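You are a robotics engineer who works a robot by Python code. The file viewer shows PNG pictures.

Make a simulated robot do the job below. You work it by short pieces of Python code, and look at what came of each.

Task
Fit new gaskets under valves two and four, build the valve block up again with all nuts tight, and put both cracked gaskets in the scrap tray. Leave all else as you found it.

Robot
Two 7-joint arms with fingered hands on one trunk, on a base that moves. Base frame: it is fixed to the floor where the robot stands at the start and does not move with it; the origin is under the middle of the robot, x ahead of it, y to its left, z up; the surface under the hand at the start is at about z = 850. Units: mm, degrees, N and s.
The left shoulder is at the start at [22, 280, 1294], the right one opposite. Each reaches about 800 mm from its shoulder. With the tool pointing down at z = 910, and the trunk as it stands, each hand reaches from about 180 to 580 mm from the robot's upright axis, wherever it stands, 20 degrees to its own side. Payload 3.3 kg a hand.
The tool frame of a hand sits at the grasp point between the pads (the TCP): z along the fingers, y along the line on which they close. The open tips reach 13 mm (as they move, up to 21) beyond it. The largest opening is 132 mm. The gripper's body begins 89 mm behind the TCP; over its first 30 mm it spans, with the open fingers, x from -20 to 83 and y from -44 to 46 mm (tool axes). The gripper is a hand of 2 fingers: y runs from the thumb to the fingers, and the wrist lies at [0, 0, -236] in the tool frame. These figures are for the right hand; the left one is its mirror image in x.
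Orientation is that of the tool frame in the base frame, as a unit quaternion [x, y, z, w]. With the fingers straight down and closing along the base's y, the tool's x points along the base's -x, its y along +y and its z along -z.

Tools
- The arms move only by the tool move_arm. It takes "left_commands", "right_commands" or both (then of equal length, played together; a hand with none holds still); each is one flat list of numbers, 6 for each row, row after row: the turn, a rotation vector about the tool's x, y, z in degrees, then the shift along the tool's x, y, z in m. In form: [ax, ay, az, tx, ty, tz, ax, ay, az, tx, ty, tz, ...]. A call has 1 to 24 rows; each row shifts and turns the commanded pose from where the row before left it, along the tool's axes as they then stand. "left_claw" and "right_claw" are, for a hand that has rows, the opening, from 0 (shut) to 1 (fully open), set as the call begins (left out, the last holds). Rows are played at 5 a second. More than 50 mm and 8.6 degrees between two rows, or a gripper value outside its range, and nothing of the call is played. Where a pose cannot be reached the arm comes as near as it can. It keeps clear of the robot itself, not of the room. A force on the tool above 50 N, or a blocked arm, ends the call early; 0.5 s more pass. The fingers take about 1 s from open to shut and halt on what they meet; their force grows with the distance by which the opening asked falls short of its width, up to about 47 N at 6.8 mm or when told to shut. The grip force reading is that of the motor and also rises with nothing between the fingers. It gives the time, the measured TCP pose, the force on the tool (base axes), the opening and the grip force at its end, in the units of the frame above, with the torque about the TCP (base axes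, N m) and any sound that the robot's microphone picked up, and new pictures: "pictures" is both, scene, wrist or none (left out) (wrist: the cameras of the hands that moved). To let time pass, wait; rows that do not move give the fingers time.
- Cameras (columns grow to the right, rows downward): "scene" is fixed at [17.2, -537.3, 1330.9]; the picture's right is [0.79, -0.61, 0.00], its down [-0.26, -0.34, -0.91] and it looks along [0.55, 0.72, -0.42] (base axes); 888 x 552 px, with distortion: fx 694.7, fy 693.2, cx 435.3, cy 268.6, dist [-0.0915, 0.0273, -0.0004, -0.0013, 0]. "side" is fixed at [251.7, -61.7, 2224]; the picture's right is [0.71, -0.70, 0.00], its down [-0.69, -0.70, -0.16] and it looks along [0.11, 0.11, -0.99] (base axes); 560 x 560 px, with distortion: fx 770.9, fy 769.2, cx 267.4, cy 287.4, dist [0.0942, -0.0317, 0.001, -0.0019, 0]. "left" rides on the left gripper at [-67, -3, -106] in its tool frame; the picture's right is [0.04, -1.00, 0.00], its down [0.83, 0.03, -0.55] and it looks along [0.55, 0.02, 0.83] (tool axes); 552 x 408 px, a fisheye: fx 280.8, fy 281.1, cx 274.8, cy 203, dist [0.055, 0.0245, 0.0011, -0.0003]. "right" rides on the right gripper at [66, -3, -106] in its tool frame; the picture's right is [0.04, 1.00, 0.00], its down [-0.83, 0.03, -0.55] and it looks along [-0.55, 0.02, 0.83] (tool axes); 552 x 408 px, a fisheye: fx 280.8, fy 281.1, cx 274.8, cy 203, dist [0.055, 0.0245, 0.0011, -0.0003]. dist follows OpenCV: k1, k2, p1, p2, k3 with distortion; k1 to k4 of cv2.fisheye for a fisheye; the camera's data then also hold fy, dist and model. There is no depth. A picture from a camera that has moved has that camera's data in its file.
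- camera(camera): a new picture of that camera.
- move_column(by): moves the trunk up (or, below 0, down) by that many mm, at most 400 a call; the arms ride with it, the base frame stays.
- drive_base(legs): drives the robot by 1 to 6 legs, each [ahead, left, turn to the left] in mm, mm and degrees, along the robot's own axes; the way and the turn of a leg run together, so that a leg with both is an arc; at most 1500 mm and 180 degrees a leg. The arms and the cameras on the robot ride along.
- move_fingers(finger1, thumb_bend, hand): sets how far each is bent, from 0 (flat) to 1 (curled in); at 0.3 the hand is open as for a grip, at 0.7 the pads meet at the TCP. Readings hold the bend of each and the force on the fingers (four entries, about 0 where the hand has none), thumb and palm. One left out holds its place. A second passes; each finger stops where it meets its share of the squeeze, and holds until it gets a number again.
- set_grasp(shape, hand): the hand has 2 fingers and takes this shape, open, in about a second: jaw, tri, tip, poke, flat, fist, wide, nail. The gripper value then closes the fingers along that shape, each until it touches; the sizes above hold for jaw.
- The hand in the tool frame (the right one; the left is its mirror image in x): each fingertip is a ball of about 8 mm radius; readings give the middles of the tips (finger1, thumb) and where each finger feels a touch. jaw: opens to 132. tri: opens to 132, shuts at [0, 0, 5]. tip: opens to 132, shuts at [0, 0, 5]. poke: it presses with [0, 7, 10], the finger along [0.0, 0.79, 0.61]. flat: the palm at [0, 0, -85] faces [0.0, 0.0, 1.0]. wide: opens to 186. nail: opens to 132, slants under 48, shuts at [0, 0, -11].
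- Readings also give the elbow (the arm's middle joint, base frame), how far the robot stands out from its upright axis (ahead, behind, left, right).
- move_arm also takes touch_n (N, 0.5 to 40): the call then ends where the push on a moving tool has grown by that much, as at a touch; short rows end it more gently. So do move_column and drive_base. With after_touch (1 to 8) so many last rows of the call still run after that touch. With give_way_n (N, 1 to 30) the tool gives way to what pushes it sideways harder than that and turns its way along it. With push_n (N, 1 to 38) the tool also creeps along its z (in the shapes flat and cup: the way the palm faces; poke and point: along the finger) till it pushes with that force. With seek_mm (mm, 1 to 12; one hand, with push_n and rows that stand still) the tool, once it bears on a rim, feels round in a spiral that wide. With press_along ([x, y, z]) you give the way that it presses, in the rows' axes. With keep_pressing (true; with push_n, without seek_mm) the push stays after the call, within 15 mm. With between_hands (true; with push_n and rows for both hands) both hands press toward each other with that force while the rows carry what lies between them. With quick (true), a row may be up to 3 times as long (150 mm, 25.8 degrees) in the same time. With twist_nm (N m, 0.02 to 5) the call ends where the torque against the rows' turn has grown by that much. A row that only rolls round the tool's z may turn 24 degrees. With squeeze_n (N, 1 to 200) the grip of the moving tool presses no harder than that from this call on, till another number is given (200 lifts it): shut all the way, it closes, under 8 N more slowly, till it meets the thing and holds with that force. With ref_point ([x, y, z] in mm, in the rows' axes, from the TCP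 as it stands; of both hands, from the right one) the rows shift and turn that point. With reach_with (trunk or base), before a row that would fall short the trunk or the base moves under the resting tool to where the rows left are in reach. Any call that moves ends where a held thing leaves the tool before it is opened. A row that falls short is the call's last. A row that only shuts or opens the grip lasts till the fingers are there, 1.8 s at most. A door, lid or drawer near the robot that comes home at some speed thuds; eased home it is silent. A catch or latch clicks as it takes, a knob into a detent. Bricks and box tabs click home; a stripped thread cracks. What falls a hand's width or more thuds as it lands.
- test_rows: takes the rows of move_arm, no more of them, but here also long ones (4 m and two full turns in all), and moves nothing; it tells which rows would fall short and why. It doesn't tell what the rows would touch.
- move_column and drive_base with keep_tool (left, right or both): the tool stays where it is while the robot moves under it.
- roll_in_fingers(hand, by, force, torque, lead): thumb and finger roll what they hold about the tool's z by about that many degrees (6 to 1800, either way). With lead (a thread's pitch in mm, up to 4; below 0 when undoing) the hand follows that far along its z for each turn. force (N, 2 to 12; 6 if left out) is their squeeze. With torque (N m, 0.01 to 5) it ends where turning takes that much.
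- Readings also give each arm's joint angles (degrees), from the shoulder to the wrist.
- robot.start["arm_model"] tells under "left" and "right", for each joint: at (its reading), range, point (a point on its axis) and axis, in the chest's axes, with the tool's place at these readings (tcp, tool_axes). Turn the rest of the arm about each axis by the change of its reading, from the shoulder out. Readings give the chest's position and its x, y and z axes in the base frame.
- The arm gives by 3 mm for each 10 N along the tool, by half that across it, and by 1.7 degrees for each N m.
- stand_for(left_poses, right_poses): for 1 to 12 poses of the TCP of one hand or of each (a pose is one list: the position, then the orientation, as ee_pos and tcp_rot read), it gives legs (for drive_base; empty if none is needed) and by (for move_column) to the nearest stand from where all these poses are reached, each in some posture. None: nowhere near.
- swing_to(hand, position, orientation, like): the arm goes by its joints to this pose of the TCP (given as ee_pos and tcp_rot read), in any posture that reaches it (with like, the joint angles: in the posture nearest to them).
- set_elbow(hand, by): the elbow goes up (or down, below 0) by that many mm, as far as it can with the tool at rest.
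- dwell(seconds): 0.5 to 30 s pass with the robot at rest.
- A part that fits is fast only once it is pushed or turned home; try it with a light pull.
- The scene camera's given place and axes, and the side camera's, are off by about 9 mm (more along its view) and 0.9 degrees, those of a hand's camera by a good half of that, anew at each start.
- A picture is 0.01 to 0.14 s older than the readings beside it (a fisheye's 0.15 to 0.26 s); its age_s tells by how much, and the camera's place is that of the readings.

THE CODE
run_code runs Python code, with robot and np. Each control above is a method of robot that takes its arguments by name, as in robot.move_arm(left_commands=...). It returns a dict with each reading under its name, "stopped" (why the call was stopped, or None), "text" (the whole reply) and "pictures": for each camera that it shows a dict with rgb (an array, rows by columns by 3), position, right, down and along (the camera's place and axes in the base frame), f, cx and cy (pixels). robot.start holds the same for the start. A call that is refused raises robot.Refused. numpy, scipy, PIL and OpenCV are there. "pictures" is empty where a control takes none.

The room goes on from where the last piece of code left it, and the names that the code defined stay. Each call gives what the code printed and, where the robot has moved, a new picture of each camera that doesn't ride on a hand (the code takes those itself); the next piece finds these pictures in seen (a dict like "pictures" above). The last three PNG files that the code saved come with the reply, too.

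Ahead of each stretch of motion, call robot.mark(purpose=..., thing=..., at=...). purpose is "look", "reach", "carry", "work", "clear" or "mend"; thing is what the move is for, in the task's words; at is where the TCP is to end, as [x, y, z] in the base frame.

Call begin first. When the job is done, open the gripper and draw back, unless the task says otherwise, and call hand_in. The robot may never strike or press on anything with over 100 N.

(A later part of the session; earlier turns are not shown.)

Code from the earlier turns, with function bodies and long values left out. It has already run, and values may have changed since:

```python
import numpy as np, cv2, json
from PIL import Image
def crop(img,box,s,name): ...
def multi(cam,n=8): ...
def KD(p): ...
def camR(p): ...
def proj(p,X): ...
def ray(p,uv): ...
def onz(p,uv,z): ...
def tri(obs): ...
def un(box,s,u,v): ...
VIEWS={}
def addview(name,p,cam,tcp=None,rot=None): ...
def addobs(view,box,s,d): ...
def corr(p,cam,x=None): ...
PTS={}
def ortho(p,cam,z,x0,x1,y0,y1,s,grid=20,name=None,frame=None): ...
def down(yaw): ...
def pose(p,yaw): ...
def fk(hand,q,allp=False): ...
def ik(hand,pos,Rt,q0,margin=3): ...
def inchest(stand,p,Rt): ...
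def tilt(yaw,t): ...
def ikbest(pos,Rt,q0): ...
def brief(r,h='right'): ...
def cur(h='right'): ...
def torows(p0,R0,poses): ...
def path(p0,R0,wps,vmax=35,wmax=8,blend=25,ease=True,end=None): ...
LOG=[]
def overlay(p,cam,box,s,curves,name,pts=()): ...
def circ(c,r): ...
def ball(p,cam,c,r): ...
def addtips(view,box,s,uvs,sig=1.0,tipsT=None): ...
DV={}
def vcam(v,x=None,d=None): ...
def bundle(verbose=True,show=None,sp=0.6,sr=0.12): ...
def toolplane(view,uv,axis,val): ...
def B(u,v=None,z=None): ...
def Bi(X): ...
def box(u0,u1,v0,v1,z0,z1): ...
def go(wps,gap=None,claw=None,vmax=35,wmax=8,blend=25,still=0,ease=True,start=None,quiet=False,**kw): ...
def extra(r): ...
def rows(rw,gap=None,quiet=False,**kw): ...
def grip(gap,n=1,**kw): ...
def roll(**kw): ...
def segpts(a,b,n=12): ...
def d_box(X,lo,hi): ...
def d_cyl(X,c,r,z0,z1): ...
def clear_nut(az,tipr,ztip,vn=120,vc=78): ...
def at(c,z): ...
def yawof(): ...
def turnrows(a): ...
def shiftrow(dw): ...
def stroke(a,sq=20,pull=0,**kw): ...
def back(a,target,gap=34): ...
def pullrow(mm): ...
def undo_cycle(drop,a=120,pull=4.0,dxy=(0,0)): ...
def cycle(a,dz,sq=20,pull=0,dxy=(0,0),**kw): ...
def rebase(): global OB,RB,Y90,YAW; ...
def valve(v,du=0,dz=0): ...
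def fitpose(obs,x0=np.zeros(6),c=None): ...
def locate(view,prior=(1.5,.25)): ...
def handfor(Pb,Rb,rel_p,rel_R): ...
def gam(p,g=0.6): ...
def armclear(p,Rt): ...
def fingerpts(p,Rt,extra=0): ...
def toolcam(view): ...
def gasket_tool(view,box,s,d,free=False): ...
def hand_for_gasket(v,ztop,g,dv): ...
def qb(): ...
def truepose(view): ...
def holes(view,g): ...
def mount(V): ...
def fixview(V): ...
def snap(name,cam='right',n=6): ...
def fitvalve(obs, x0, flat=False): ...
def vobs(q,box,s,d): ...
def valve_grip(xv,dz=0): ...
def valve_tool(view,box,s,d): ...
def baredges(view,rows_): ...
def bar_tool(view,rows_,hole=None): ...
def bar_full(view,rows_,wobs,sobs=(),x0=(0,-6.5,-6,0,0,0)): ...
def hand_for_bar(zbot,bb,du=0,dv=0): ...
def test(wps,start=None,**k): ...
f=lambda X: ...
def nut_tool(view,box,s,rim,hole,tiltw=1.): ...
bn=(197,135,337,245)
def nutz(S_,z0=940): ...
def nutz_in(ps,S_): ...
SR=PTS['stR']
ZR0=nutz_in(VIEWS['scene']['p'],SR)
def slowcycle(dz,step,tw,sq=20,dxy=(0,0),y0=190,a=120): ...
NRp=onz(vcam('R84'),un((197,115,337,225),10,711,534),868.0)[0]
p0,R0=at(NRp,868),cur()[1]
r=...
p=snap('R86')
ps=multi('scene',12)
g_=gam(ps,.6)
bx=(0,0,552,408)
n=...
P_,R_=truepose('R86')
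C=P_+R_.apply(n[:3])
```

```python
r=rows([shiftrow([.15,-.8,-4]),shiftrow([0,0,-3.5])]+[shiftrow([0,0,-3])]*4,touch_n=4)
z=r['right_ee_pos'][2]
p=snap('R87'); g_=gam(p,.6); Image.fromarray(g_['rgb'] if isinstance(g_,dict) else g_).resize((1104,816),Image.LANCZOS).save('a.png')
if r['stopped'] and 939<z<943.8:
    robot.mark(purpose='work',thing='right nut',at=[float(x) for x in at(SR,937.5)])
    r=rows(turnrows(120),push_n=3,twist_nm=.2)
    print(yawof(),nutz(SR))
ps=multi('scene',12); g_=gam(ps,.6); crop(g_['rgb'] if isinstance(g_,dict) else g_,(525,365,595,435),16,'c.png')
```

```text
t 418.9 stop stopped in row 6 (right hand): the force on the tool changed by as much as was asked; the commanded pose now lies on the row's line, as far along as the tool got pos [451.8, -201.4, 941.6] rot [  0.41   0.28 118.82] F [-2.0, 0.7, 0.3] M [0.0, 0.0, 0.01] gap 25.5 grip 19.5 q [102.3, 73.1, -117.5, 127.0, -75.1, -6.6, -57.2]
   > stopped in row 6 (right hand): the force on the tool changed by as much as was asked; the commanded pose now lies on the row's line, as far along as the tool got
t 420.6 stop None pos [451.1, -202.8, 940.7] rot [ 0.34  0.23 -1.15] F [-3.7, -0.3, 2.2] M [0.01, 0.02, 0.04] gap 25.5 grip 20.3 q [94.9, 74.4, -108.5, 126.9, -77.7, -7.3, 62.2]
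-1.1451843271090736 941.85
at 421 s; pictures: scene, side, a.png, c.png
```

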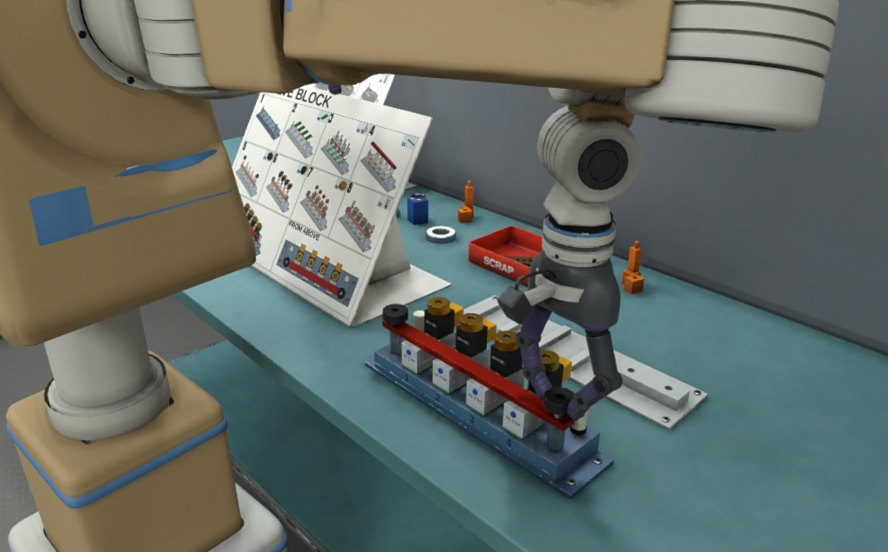

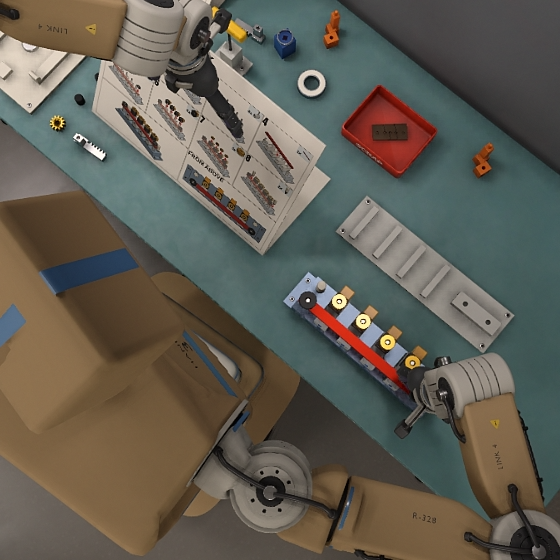

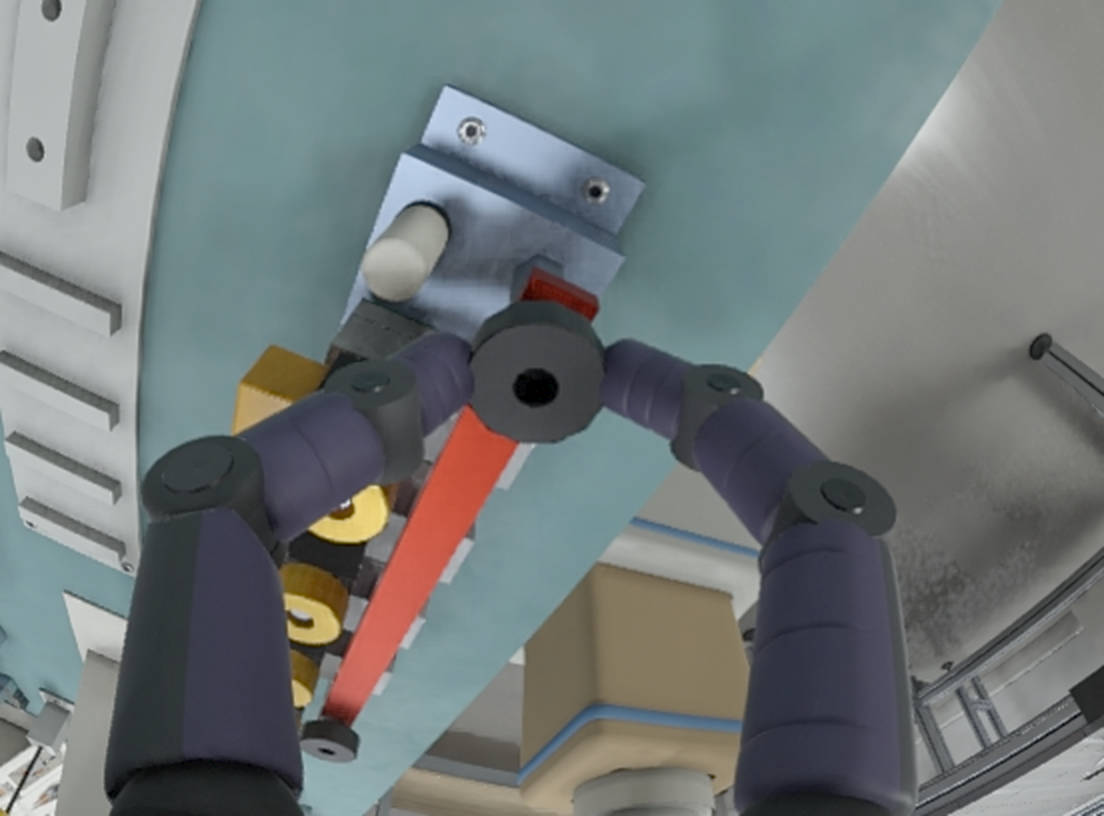

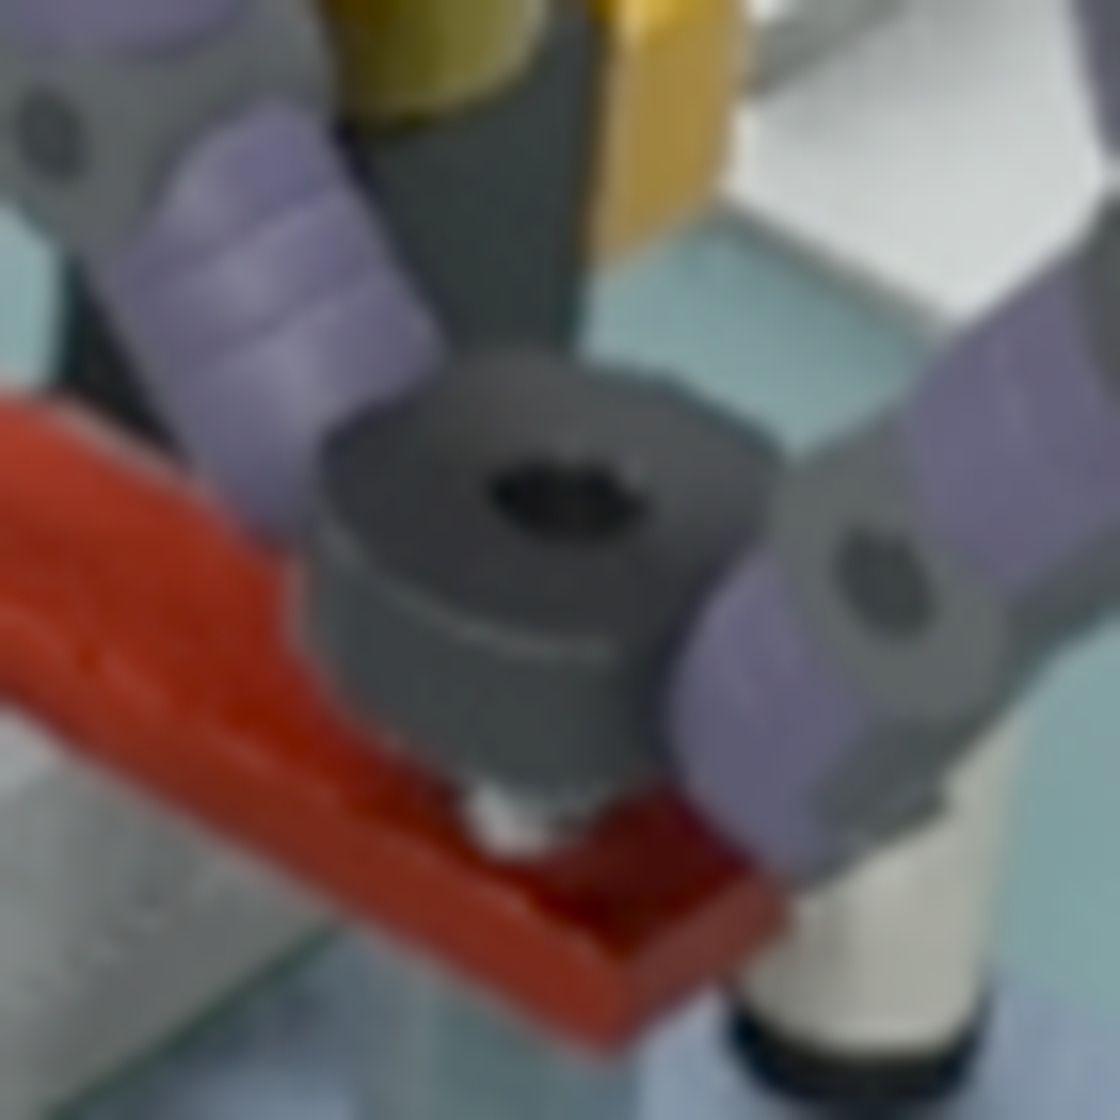

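```python
nR_=1
for i in range(4):
    r=cycle(120,-.3 if i else 0,dxy=(-.4,0) if i==0 else (0,0),twist_nm=.15); nR_+=1
    print(nR_,'   nut top z',nutz(SR))
    if r['stopped']: break
```

```text
t 427.0 open at [452.8, -201.2, 940.3] pos [450.6, -202.2, 940.5] yaw -1.3 F [-2.9, -0.1, 0.6] M 0.03 gap 24.3 None
2    nut top z 941.25
t 431.9 open at [452.1, -202.1, 940.8] pos [450.0, -200.8, 939.2] yaw -1.1 F [-4.3, 1.0, 0.2] M 0.04 gap 25.4 None
3    nut top z 941.05
t 437.7 open at [451.0, -200.9, 939.3] pos [451.1, -201.3, 938.9] yaw -1.4 F [-2.0, 0.7, 0.0] M 0.04 gap 26.5 None
4    nut top z 940.5
t 442.1 open at [450.7, -202.5, 941.1] pos [450.2, -203.4, 938.0] yaw -1.4 F [-4.9, -0.4, -0.2] M 0.05 gap 23.9 None
5    nut top z 940.1
at 442 s; pictures: scene, side
```

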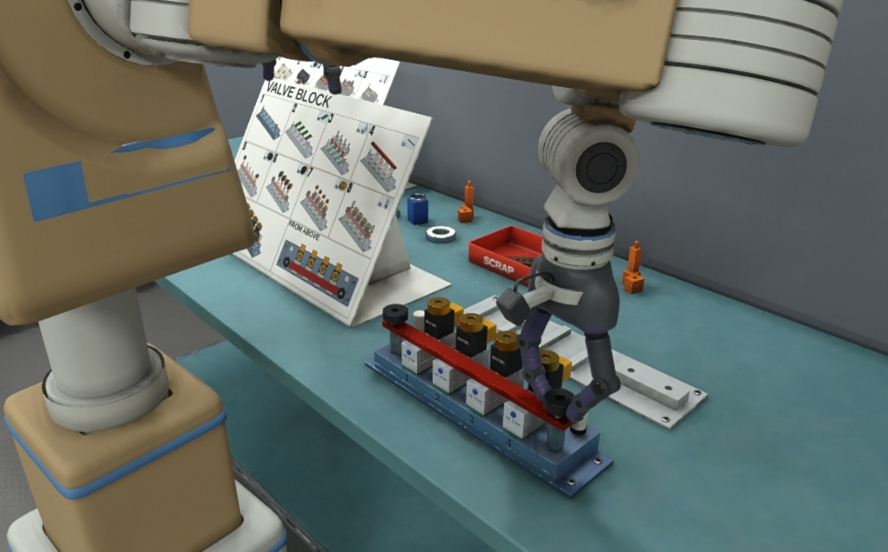

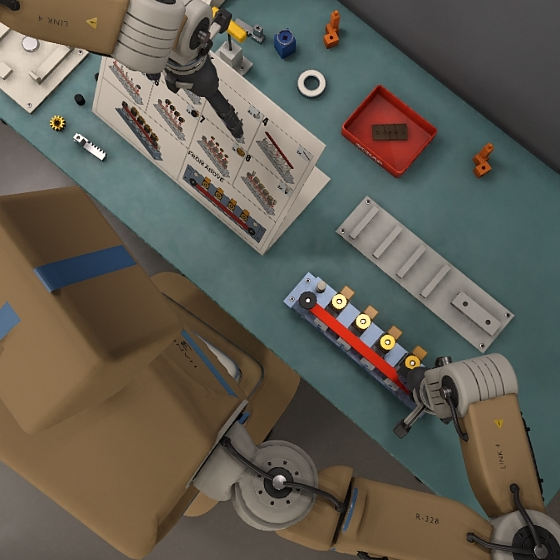

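```python
for r in LOG[-12:]:
    print(r['t'],r['left_ee_pos'],r['left_contact_force'],r['left_elbow'],r['chest position'],r['chest axes'][0],r['right_joint angles'],r['right_elbow'],r['stands out'])
pd=multi('side',4); Image.fromarray(pd['rgb']).resize((1120,1120),Image.LANCZOS).save('a.png')
```

```text
415.0 [494.0, 343.7, 1154.1] [0.1, -0.6, -0.1] [314.5, 479.4, 1494.8] [134.6, 159.6, 1296.3] [0.9864, 0.1643, -0.0107] [91.9, 61.2, -123.7, 91.7, -57.4, -0.9, -79.6] [393.5, -325.1, 1282.1] [482.0, 295.0, 346.0, 596.0]
417.1 [494.0, 343.7, 1153.9] [-1.0, 1.2, -0.6] [314.5, 479.4, 1494.8] [134.2, 159.6, 1296.3] [0.9864, 0.1642, -0.0104] [105.5, 73.6, -116.7, 128.9, -78.0, -4.1, -55.4] [345.1, -365.8, 1312.2] [482.0, 295.0, 346.0, 623.0]
418.9 [493.8, 343.8, 1153.9] [1.1, 0.1, -0.2] [314.5, 479.4, 1494.8] [133.4, 160.3, 1294.5] [0.9864, 0.1643, -0.01] [102.3, 73.1, -117.5, 127.0, -75.1, -6.6, -57.2] [347.0, -362.4, 1306.3] [482.0, 295.0, 346.0, 622.0]
420.6 [493.7, 343.6, 1154.1] [-0.4, -0.2, 0.9] [314.3, 479.1, 1493.0] [133.4, 159.2, 1294.9] [0.9864, 0.1642, -0.0096] [94.9, 74.4, -108.5, 126.9, -77.7, -7.3, 62.2] [345.8, -366.8, 1294.6] [482.0, 295.0, 346.0, 622.0]
424.1 [493.9, 343.7, 1154.1] [0.4, -0.5, 0.5] [316.6, 480.4, 1492.3] [135.4, 159.7, 1296.4] [0.9864, 0.1643, -0.0102] [93.4, 74.0, -107.2, 126.8, -78.1, -7.8, -57.8] [346.6, -364.2, 1294.6] [482.0, 295.0, 346.0, 622.0]
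427.0 [493.2, 343.4, 1155.5] [0.0, -0.4, 1.2] [315.0, 482.4, 1494.7] [133.6, 158.8, 1299.1] [0.9864, 0.1643, -0.0093] [92.1, 74.1, -106.7, 126.3, -77.5, -8.3, 61.9] [346.0, -363.1, 1295.4] [482.0, 295.0, 346.0, 622.0]
429.5 [493.8, 343.9, 1155.0] [-0.1, -0.2, -0.1] [320.6, 483.1, 1500.1] [134.2, 158.2, 1303.7] [0.9864, 0.1643, -0.0093] [88.1, 73.9, -103.1, 125.5, -78.1, -9.1, -58.8] [346.0, -363.1, 1295.4] [482.0, 295.0, 346.0, 621.0]
431.9 [493.6, 344.1, 1154.9] [-0.3, 0.0, 0.3] [321.8, 482.9, 1499.5] [133.4, 159.6, 1307.9] [0.9864, 0.1643, -0.0084] [83.5, 74.1, -98.5, 125.2, -78.9, -10.0, 61.0] [341.4, -363.6, 1292.6] [482.0, 295.0, 346.0, 620.0]
435.2 [493.8, 343.9, 1154.9] [0.0, -0.4, 0.8] [320.1, 483.6, 1505.5] [133.2, 158.8, 1314.0] [0.9864, 0.1643, -0.0085] [80.2, 73.8, -95.9, 124.7, -78.9, -11.1, -59.6] [342.5, -361.7, 1290.3] [482.0, 295.0, 346.0, 619.0]
437.7 [493.8, 343.8, 1154.6] [0.2, 0.8, 0.0] [322.7, 482.4, 1508.0] [133.5, 160.7, 1315.7] [0.9864, 0.1643, -0.0081] [79.5, 74.2, -96.1, 124.2, -77.6, -11.5, 59.6] [341.0, -365.5, 1294.9] [482.0, 295.0, 346.0, 620.0]
440.0 [494.0, 343.8, 1155.0] [0.2, -0.5, 0.1] [319.5, 484.3, 1503.2] [134.4, 158.2, 1313.3] [0.9864, 0.1643, -0.0086] [82.6, 73.9, -98.7, 124.7, -78.0, -10.8, -59.8] [344.0, -363.2, 1295.4] [482.0, 295.0, 346.0, 620.0]
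442.1 [493.7, 344.1, 1155.0] [-0.1, -0.8, -0.3] [319.5, 484.3, 1503.2] [133.1, 159.1, 1312.4] [0.9864, 0.1643, -0.0081] [79.2, 74.1, -94.9, 124.7, -78.9, -11.2, 60.5] [343.3, -367.6, 1293.7] [482.0, 295.0, 347.0, 619.0]
at 442 s; pictures: a.png
```

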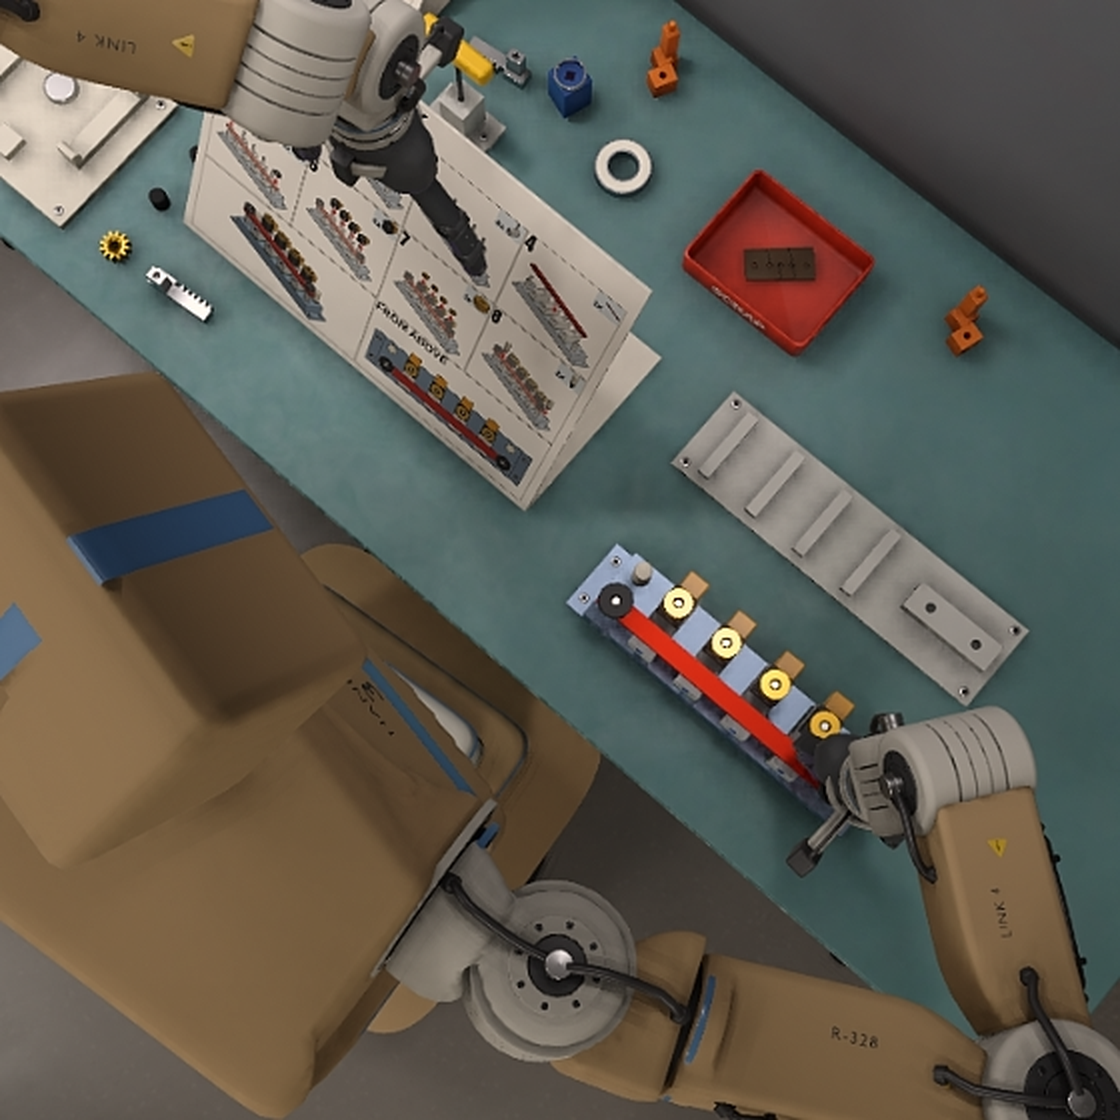

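```python
for i in range(5):
    if nutz(SR)<ZR0+.75: break
    r=cycle(120,-.2,dxy=(-.4,0) if i==0 else (0,0),twist_nm=.12); nR_+=1
    print(nR_,'   nut top z',nutz(SR))
    if r['stopped']: break
if not r['stopped']:
    r=slowcycle(-.2,18,.12,y0=118.7); nR_+=1; print(nR_,nutz(SR))
if not r['stopped']:
    r=slowcycle(-.2,11,.16,y0=118.7); nR_+=1; print(nR_,nutz(SR))
```

```text
t 448.0 open at [450.8, -201.9, 940.5] pos [451.0, -202.3, 940.1] yaw -1.4 F [-2.2, 1.0, 0.3] M 0.04 gap 24.6 None
6    nut top z 939.95
t 453.0 open at [451.8, -203.0, 939.2] pos [452.0, -200.6, 938.8] yaw -1.1 F [-2.0, 2.6, 0.6] M 0.02 gap 25.4 None
7    nut top z 939.3
t 457.5 open at [452.2, -202.5, 939.7] pos [450.0, -201.6, 939.1] yaw -1.4 F [-2.1, -2.2, -0.1] M -0.01 gap 24.1 None
8    nut top z 938.95
t 462.7 open at [450.9, -202.1, 938.8] pos [450.5, -202.2, 938.7] yaw -1.3 F [-2.2, 0.7, -0.2] M 0.02 gap 24.4 None
9    nut top z 938.45
t 467.6 open at [451.0, -201.7, 939.0] pos [451.9, -201.5, 938.1] yaw -1.3 F [-1.7, 1.4, 0.6] M 0.01 gap 25.0 None
10    nut top z 937.95
t 472.8 pos [450.5, -202.4, 936.8] yaw -1.4 F [-3.9, 1.8, -0.1] M [0.03, -0.01, 0.0] gap 23.8 None
11 937.65
t 478.7 pos [451.6, -202.7, 936.0] yaw -1.1 F [-3.8, 0.5, 0.7] M [0.03, 0.02, 0.09] gap 24.4 None
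12 937.0
at 479 s; pictures: scene, side
```

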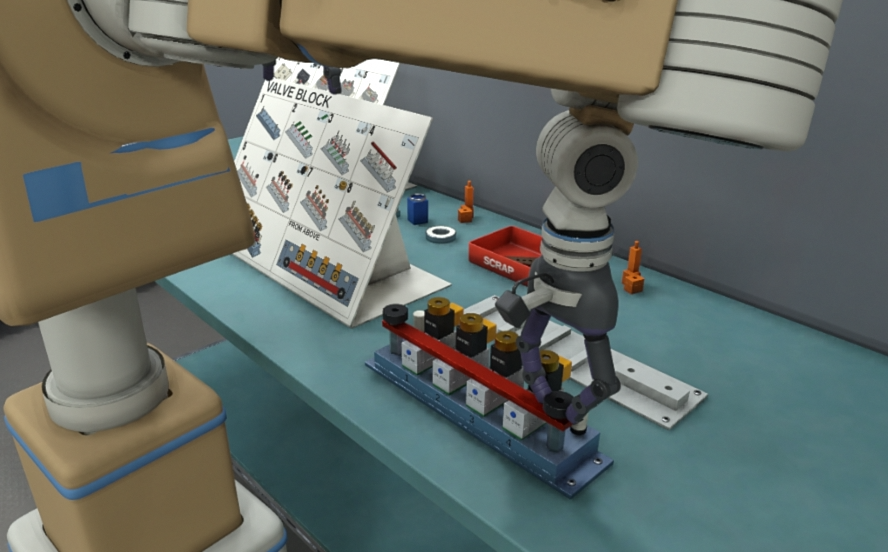

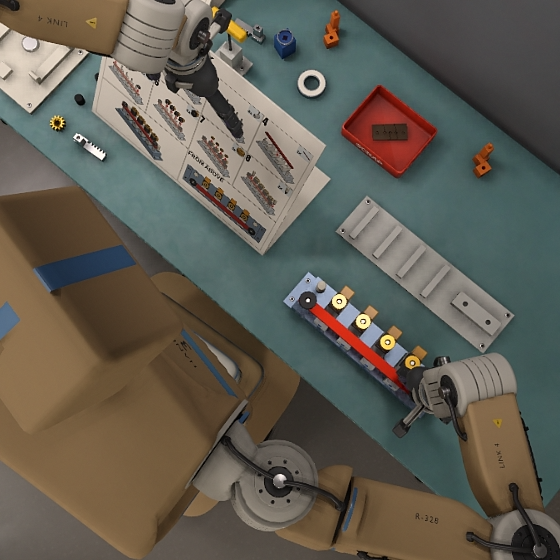

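```python
r=slowcycle(0.3,6,.24,sq=25,y0=100,a=100,dxy=(-.3,0)); print(nutz(SR))
p=snap('R88'); g_=gam(p,.5); crop(g_['rgb'] if isinstance(g_,dict) else g_,bn,8,'b.png')
ps=multi('scene',12); g_=gam(ps,.6); crop(g_['rgb'] if isinstance(g_,dict) else g_,(525,365,595,435),14,'c.png')
g_=gam(VIEWS['scene']['p'],.6); crop(g_['rgb'] if isinstance(g_,dict) else g_,(525,365,595,435),14,'a.png')
print(r['text'][-900:])
```

```text
t 486.3 pos [450.0, -203.0, 938.2] yaw 39.7 F [-1.8, 1.0, 0.2] M [0.02, 0.0, 0.17] gap 25.9 stopped in row 12 (right hand): the torque grew by the amount asked; the commanded pose is now the measured one
   > stopped in row 12 (right hand): the torque grew by the amount asked; the commanded pose is now the measured one
937.15
p_rot: [-0.34, 0.941, 0.001, -0.004]
right_contact_force: [-1.8, 1.0, 0.2]
right_moment: [0.02, 0.0, 0.17]
right_finger_gap: 25.9
right_finger_force: 24.9
right_shape: tip
right_bend: [0.64, 0.62]
right_finger forces: [23.2, 0.0, 0.0, 0.0, 21.2, 0.0]
right_fingertips: [[-0.3, 19.1, 5.3], [-0.1, -20.2, 4.4]]
right_touch: [[-0.7, 14.6, 4.5], [-0.8, -14.4, 3.9]]
right_joint angles: [76.8, 73.8, -92.9, 124.0, -79.1, -11.6, 18.9]
right_elbow: [343.9, -364.9, 1289.0]
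right joints allow a turn about the tool's z of: [150.0, -190.0]
trunk travel left (down, up): [-597.0, 164.0]
robot x, y, heading: [130.4, 159.8, 9.3]
stands out: [482.0, 295.0, 347.0, 618.0]
chest position: [134.2, 159.2, 1314.7]
chest axes: [[0.9864, 0.1643, -0.0082], [-0.1643, 0.9864, 0.0016], [0.0083, -0.0002, 1.0]]
stopped in row 12 (right hand): the torque grew by the amount asked; the commanded pose is now the measured one
at 486 s; pictures: scene, side, b.png, c.png, a.png
```

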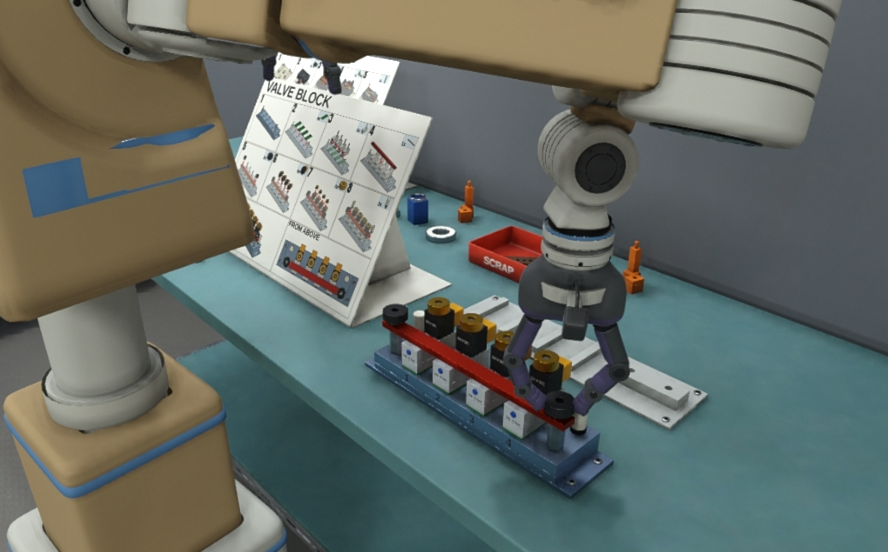

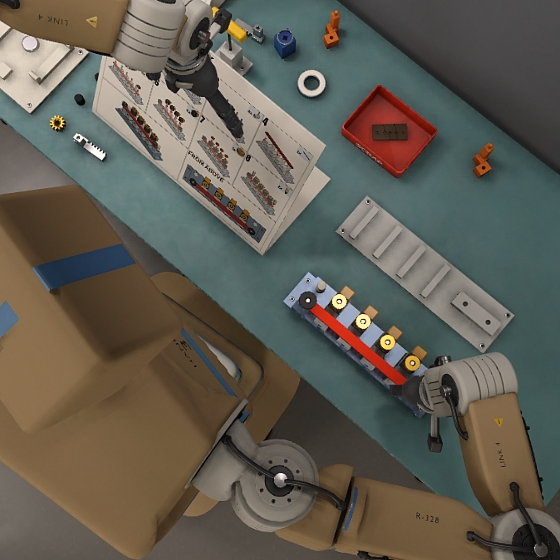

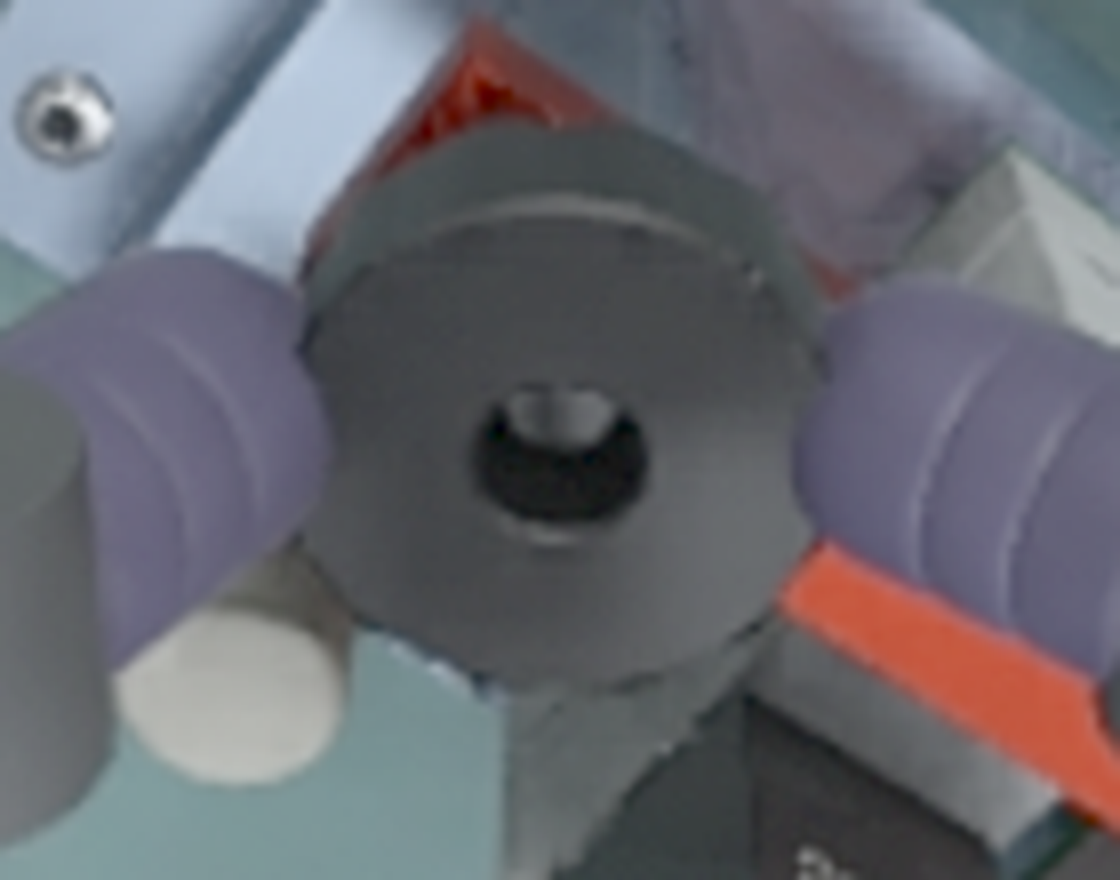

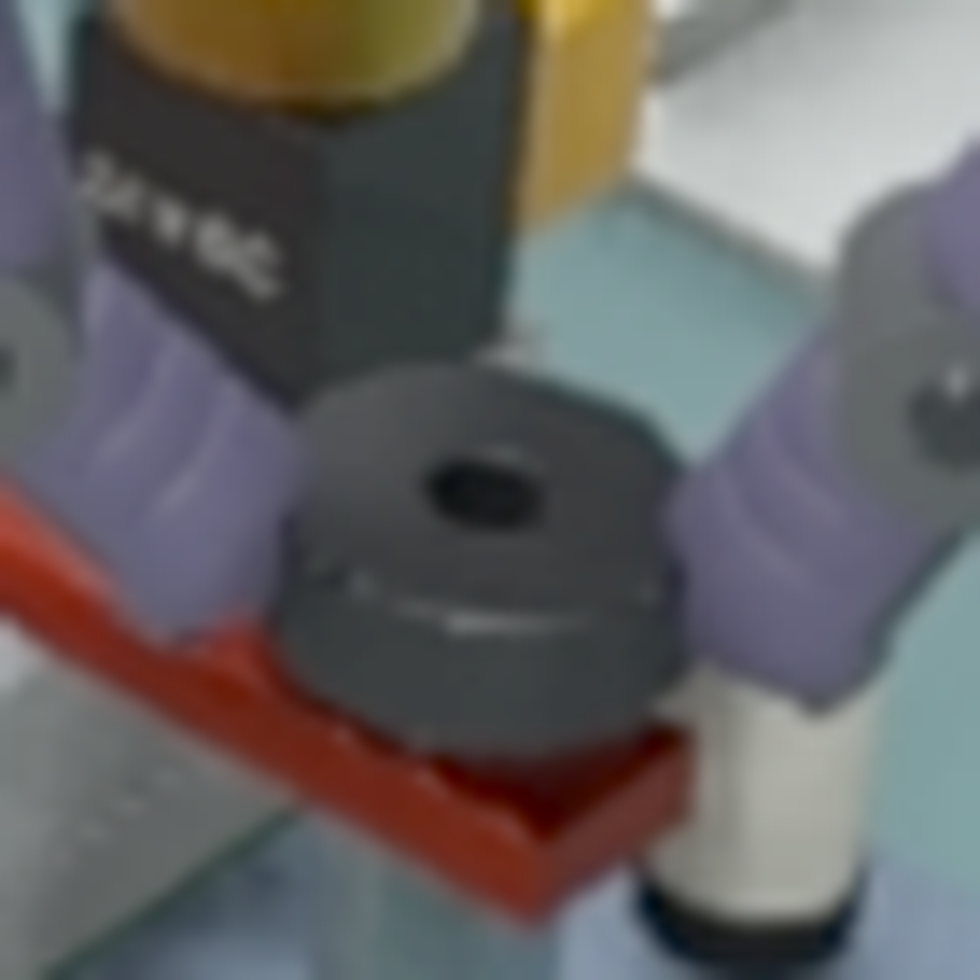

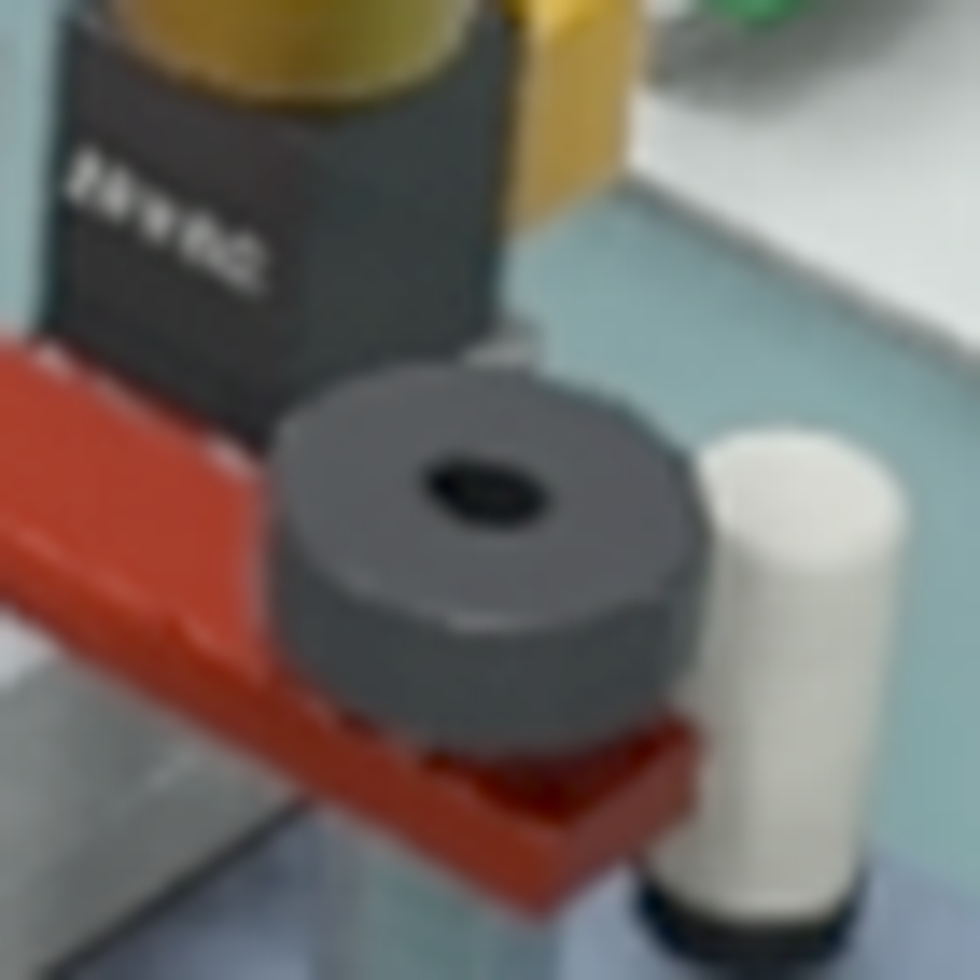

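```python
for k,V in VIEWS.items():
    if V['tcp'] is not None and V['cam']=='right':
        q=vcam(k); d=PTS['c4']-q['position']; uv=proj(q,PTS['c4'])[0]
        if np.linalg.norm(d)<150 and 0<uv[0]<552 and 0<uv[1]<408: print(k,Bi(V['tcp']).round(0),round(float(np.linalg.norm(d))),uv.round(0),k in DV)
```

```text
R10 [ -18. -120.  966.] 149 [354. 228.] True
R11 [ -17. -120.  937.] 128 [163. 260.] True
R12 [ -16. -119.  943.] 132 [165. 247.] True
R20 [ 13. -76. 972.] 132 [266. 164.] True
R21 [ 16. -77. 953.] 116 [268. 192.] True
R22 [ 16. -78. 971.] 132 [269. 173.] True
R23 [ 14. -76. 968.] 129 [268. 170.] False
R25 [ -0. -78. 911.] 84 [214. 259.] True
R26 [ -1. -79. 891.] 73 [200. 323.] False
R27 [ -2. -80. 904.] 82 [205. 283.] False
R28 [  1. -80. 905.] 82 [216. 282.] False
R29 [  1. -80. 905.] 82 [216. 282.] False
R30 [ -1. -79. 890.] 72 [200. 329.] True
R31 [  0. -78. 881.] 68 [200. 357.] False
R32 [  2. -78. 879.] 66 [203. 364.] False
R33 [  2. -77. 899.] 75 [217. 292.] False
R39 [ -2. -80. 896.] 78 [203. 310.] True
R40 [  0. -76. 894.] 72 [209. 306.] True
R41 [  0. -77. 892.] 72 [204. 315.] False
R42 [  1. -77. 882.] 67 [201. 354.] False
R43 [ -1. -77. 917.] 88 [217. 245.] False
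R47 [ 25. -77. 947.] 110 [299. 198.] True
R48 [ 25. -79. 934.] 102 [296. 221.] False
R86 [ -17. -120.  958.] 142 [177. 228.] True
R87 [ -15. -120.  942.] 131 [168. 250.] False
R88 [ -18. -121.  938.] 140 [298. 299.] False
at 486 s; pictures: none, as the robot has not moved
```

```python
def ortho(p_rgb,q,c,half=19,n=600):
    g=np.linspace(-half,half,n); U,V_=np.meshgrid(g,g)
    X=B(np.c_[(c[0]-V_).ravel(),(c[1]-U).ravel(),np.full(n*n,c[2])])
    uv=proj(q,X).astype(np.float32).reshape(n,n,2)
    return cv2.remap(p_rgb,uv[...,0],uv[...,1],cv2.INTER_CUBIC)
c4=Bi(PTS['c4'])
ims=[ortho(VIEWS[k]['p']['rgb'],vcam(k),c4) for k in('R20','R21','R22')]
ims+=[ortho(VIEWS['R47']['p']['rgb'],vcam('R47'),c4+[0,0,12.3]),ortho(VIEWS['R48']['p']['rgb'],vcam('R48'),c4),ortho(VIEWS['R77']['p']['rgb'],vcam('R77'),c4)]
Image.fromarray(np.vstack([np.hstack(ims[:3]),np.hstack(ims[3:])])).save('a.png')
```

```text
at 486 s; pictures: a.png
```

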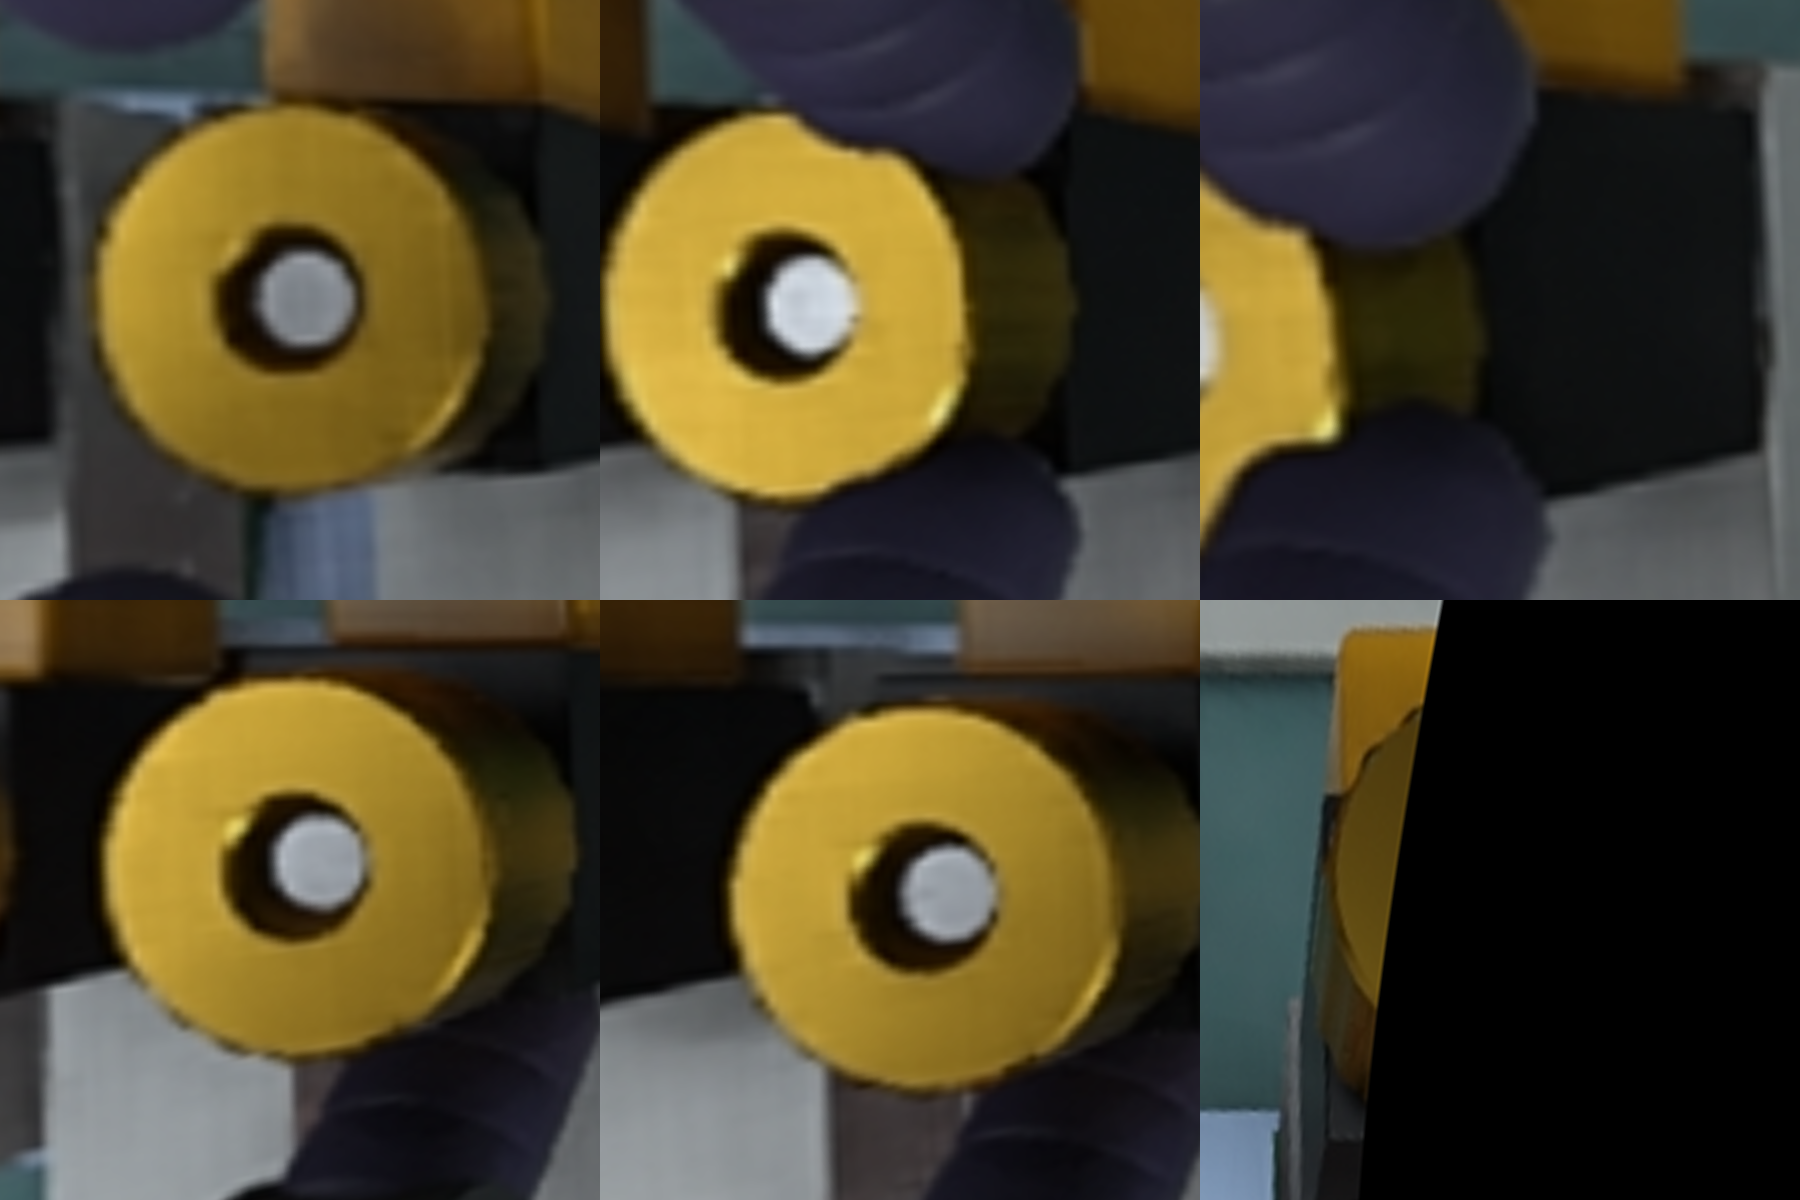

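```python
def polar(k,hole_uv,ztop):
    q=vcam(k); C=onz(q,np.array(hole_uv),ztop)[0]; c=Bi(C)
    a=np.radians(np.linspace(-75,75,900)); rr=np.linspace(11.2,14.2,150); A,Rr=np.meshgrid(a,rr)
    X=B(np.c_[(c[0]+Rr*np.sin(A)).ravel(),(c[1]-Rr*np.cos(A)).ravel(),np.full(A.size,ztop-9.5)])
    uv=proj(q,X).astype(np.float32).reshape(*A.shape,2)
    im=cv2.remap(VIEWS[k]['p']['rgb'],uv[...,0],uv[...,1],cv2.INTER_CUBIC).astype(float)
    d=im[...,0]+im[...,1]-2*im[...,2]
    return np.clip(d*3.2,0,255).astype(np.uint8)
def holeuv(k,px,py,dz):
    g=np.linspace(-19,19,600); return proj(vcam(k),B(c4[0]-g[py],c4[1]-g[px],c4[2]+dz))[0]
rowsI=[polar('R20',holeuv('R20',290,300,0),953.4),polar('R21',holeuv('R21',187,305,0),953.4),polar('R47',holeuv('R47',297,266,12.3),965.7),polar('R48',holeuv('R48',323,298,0),953.4)]
im=np.vstack([np.vstack([r_,np.full((6,900),255,np.uint8)]) for r_ in rowsI])
Image.fromarray(im).resize((1800,im.shape[0]*2)).save('a.png')
```

```text
at 486 s; pictures: a.png
```

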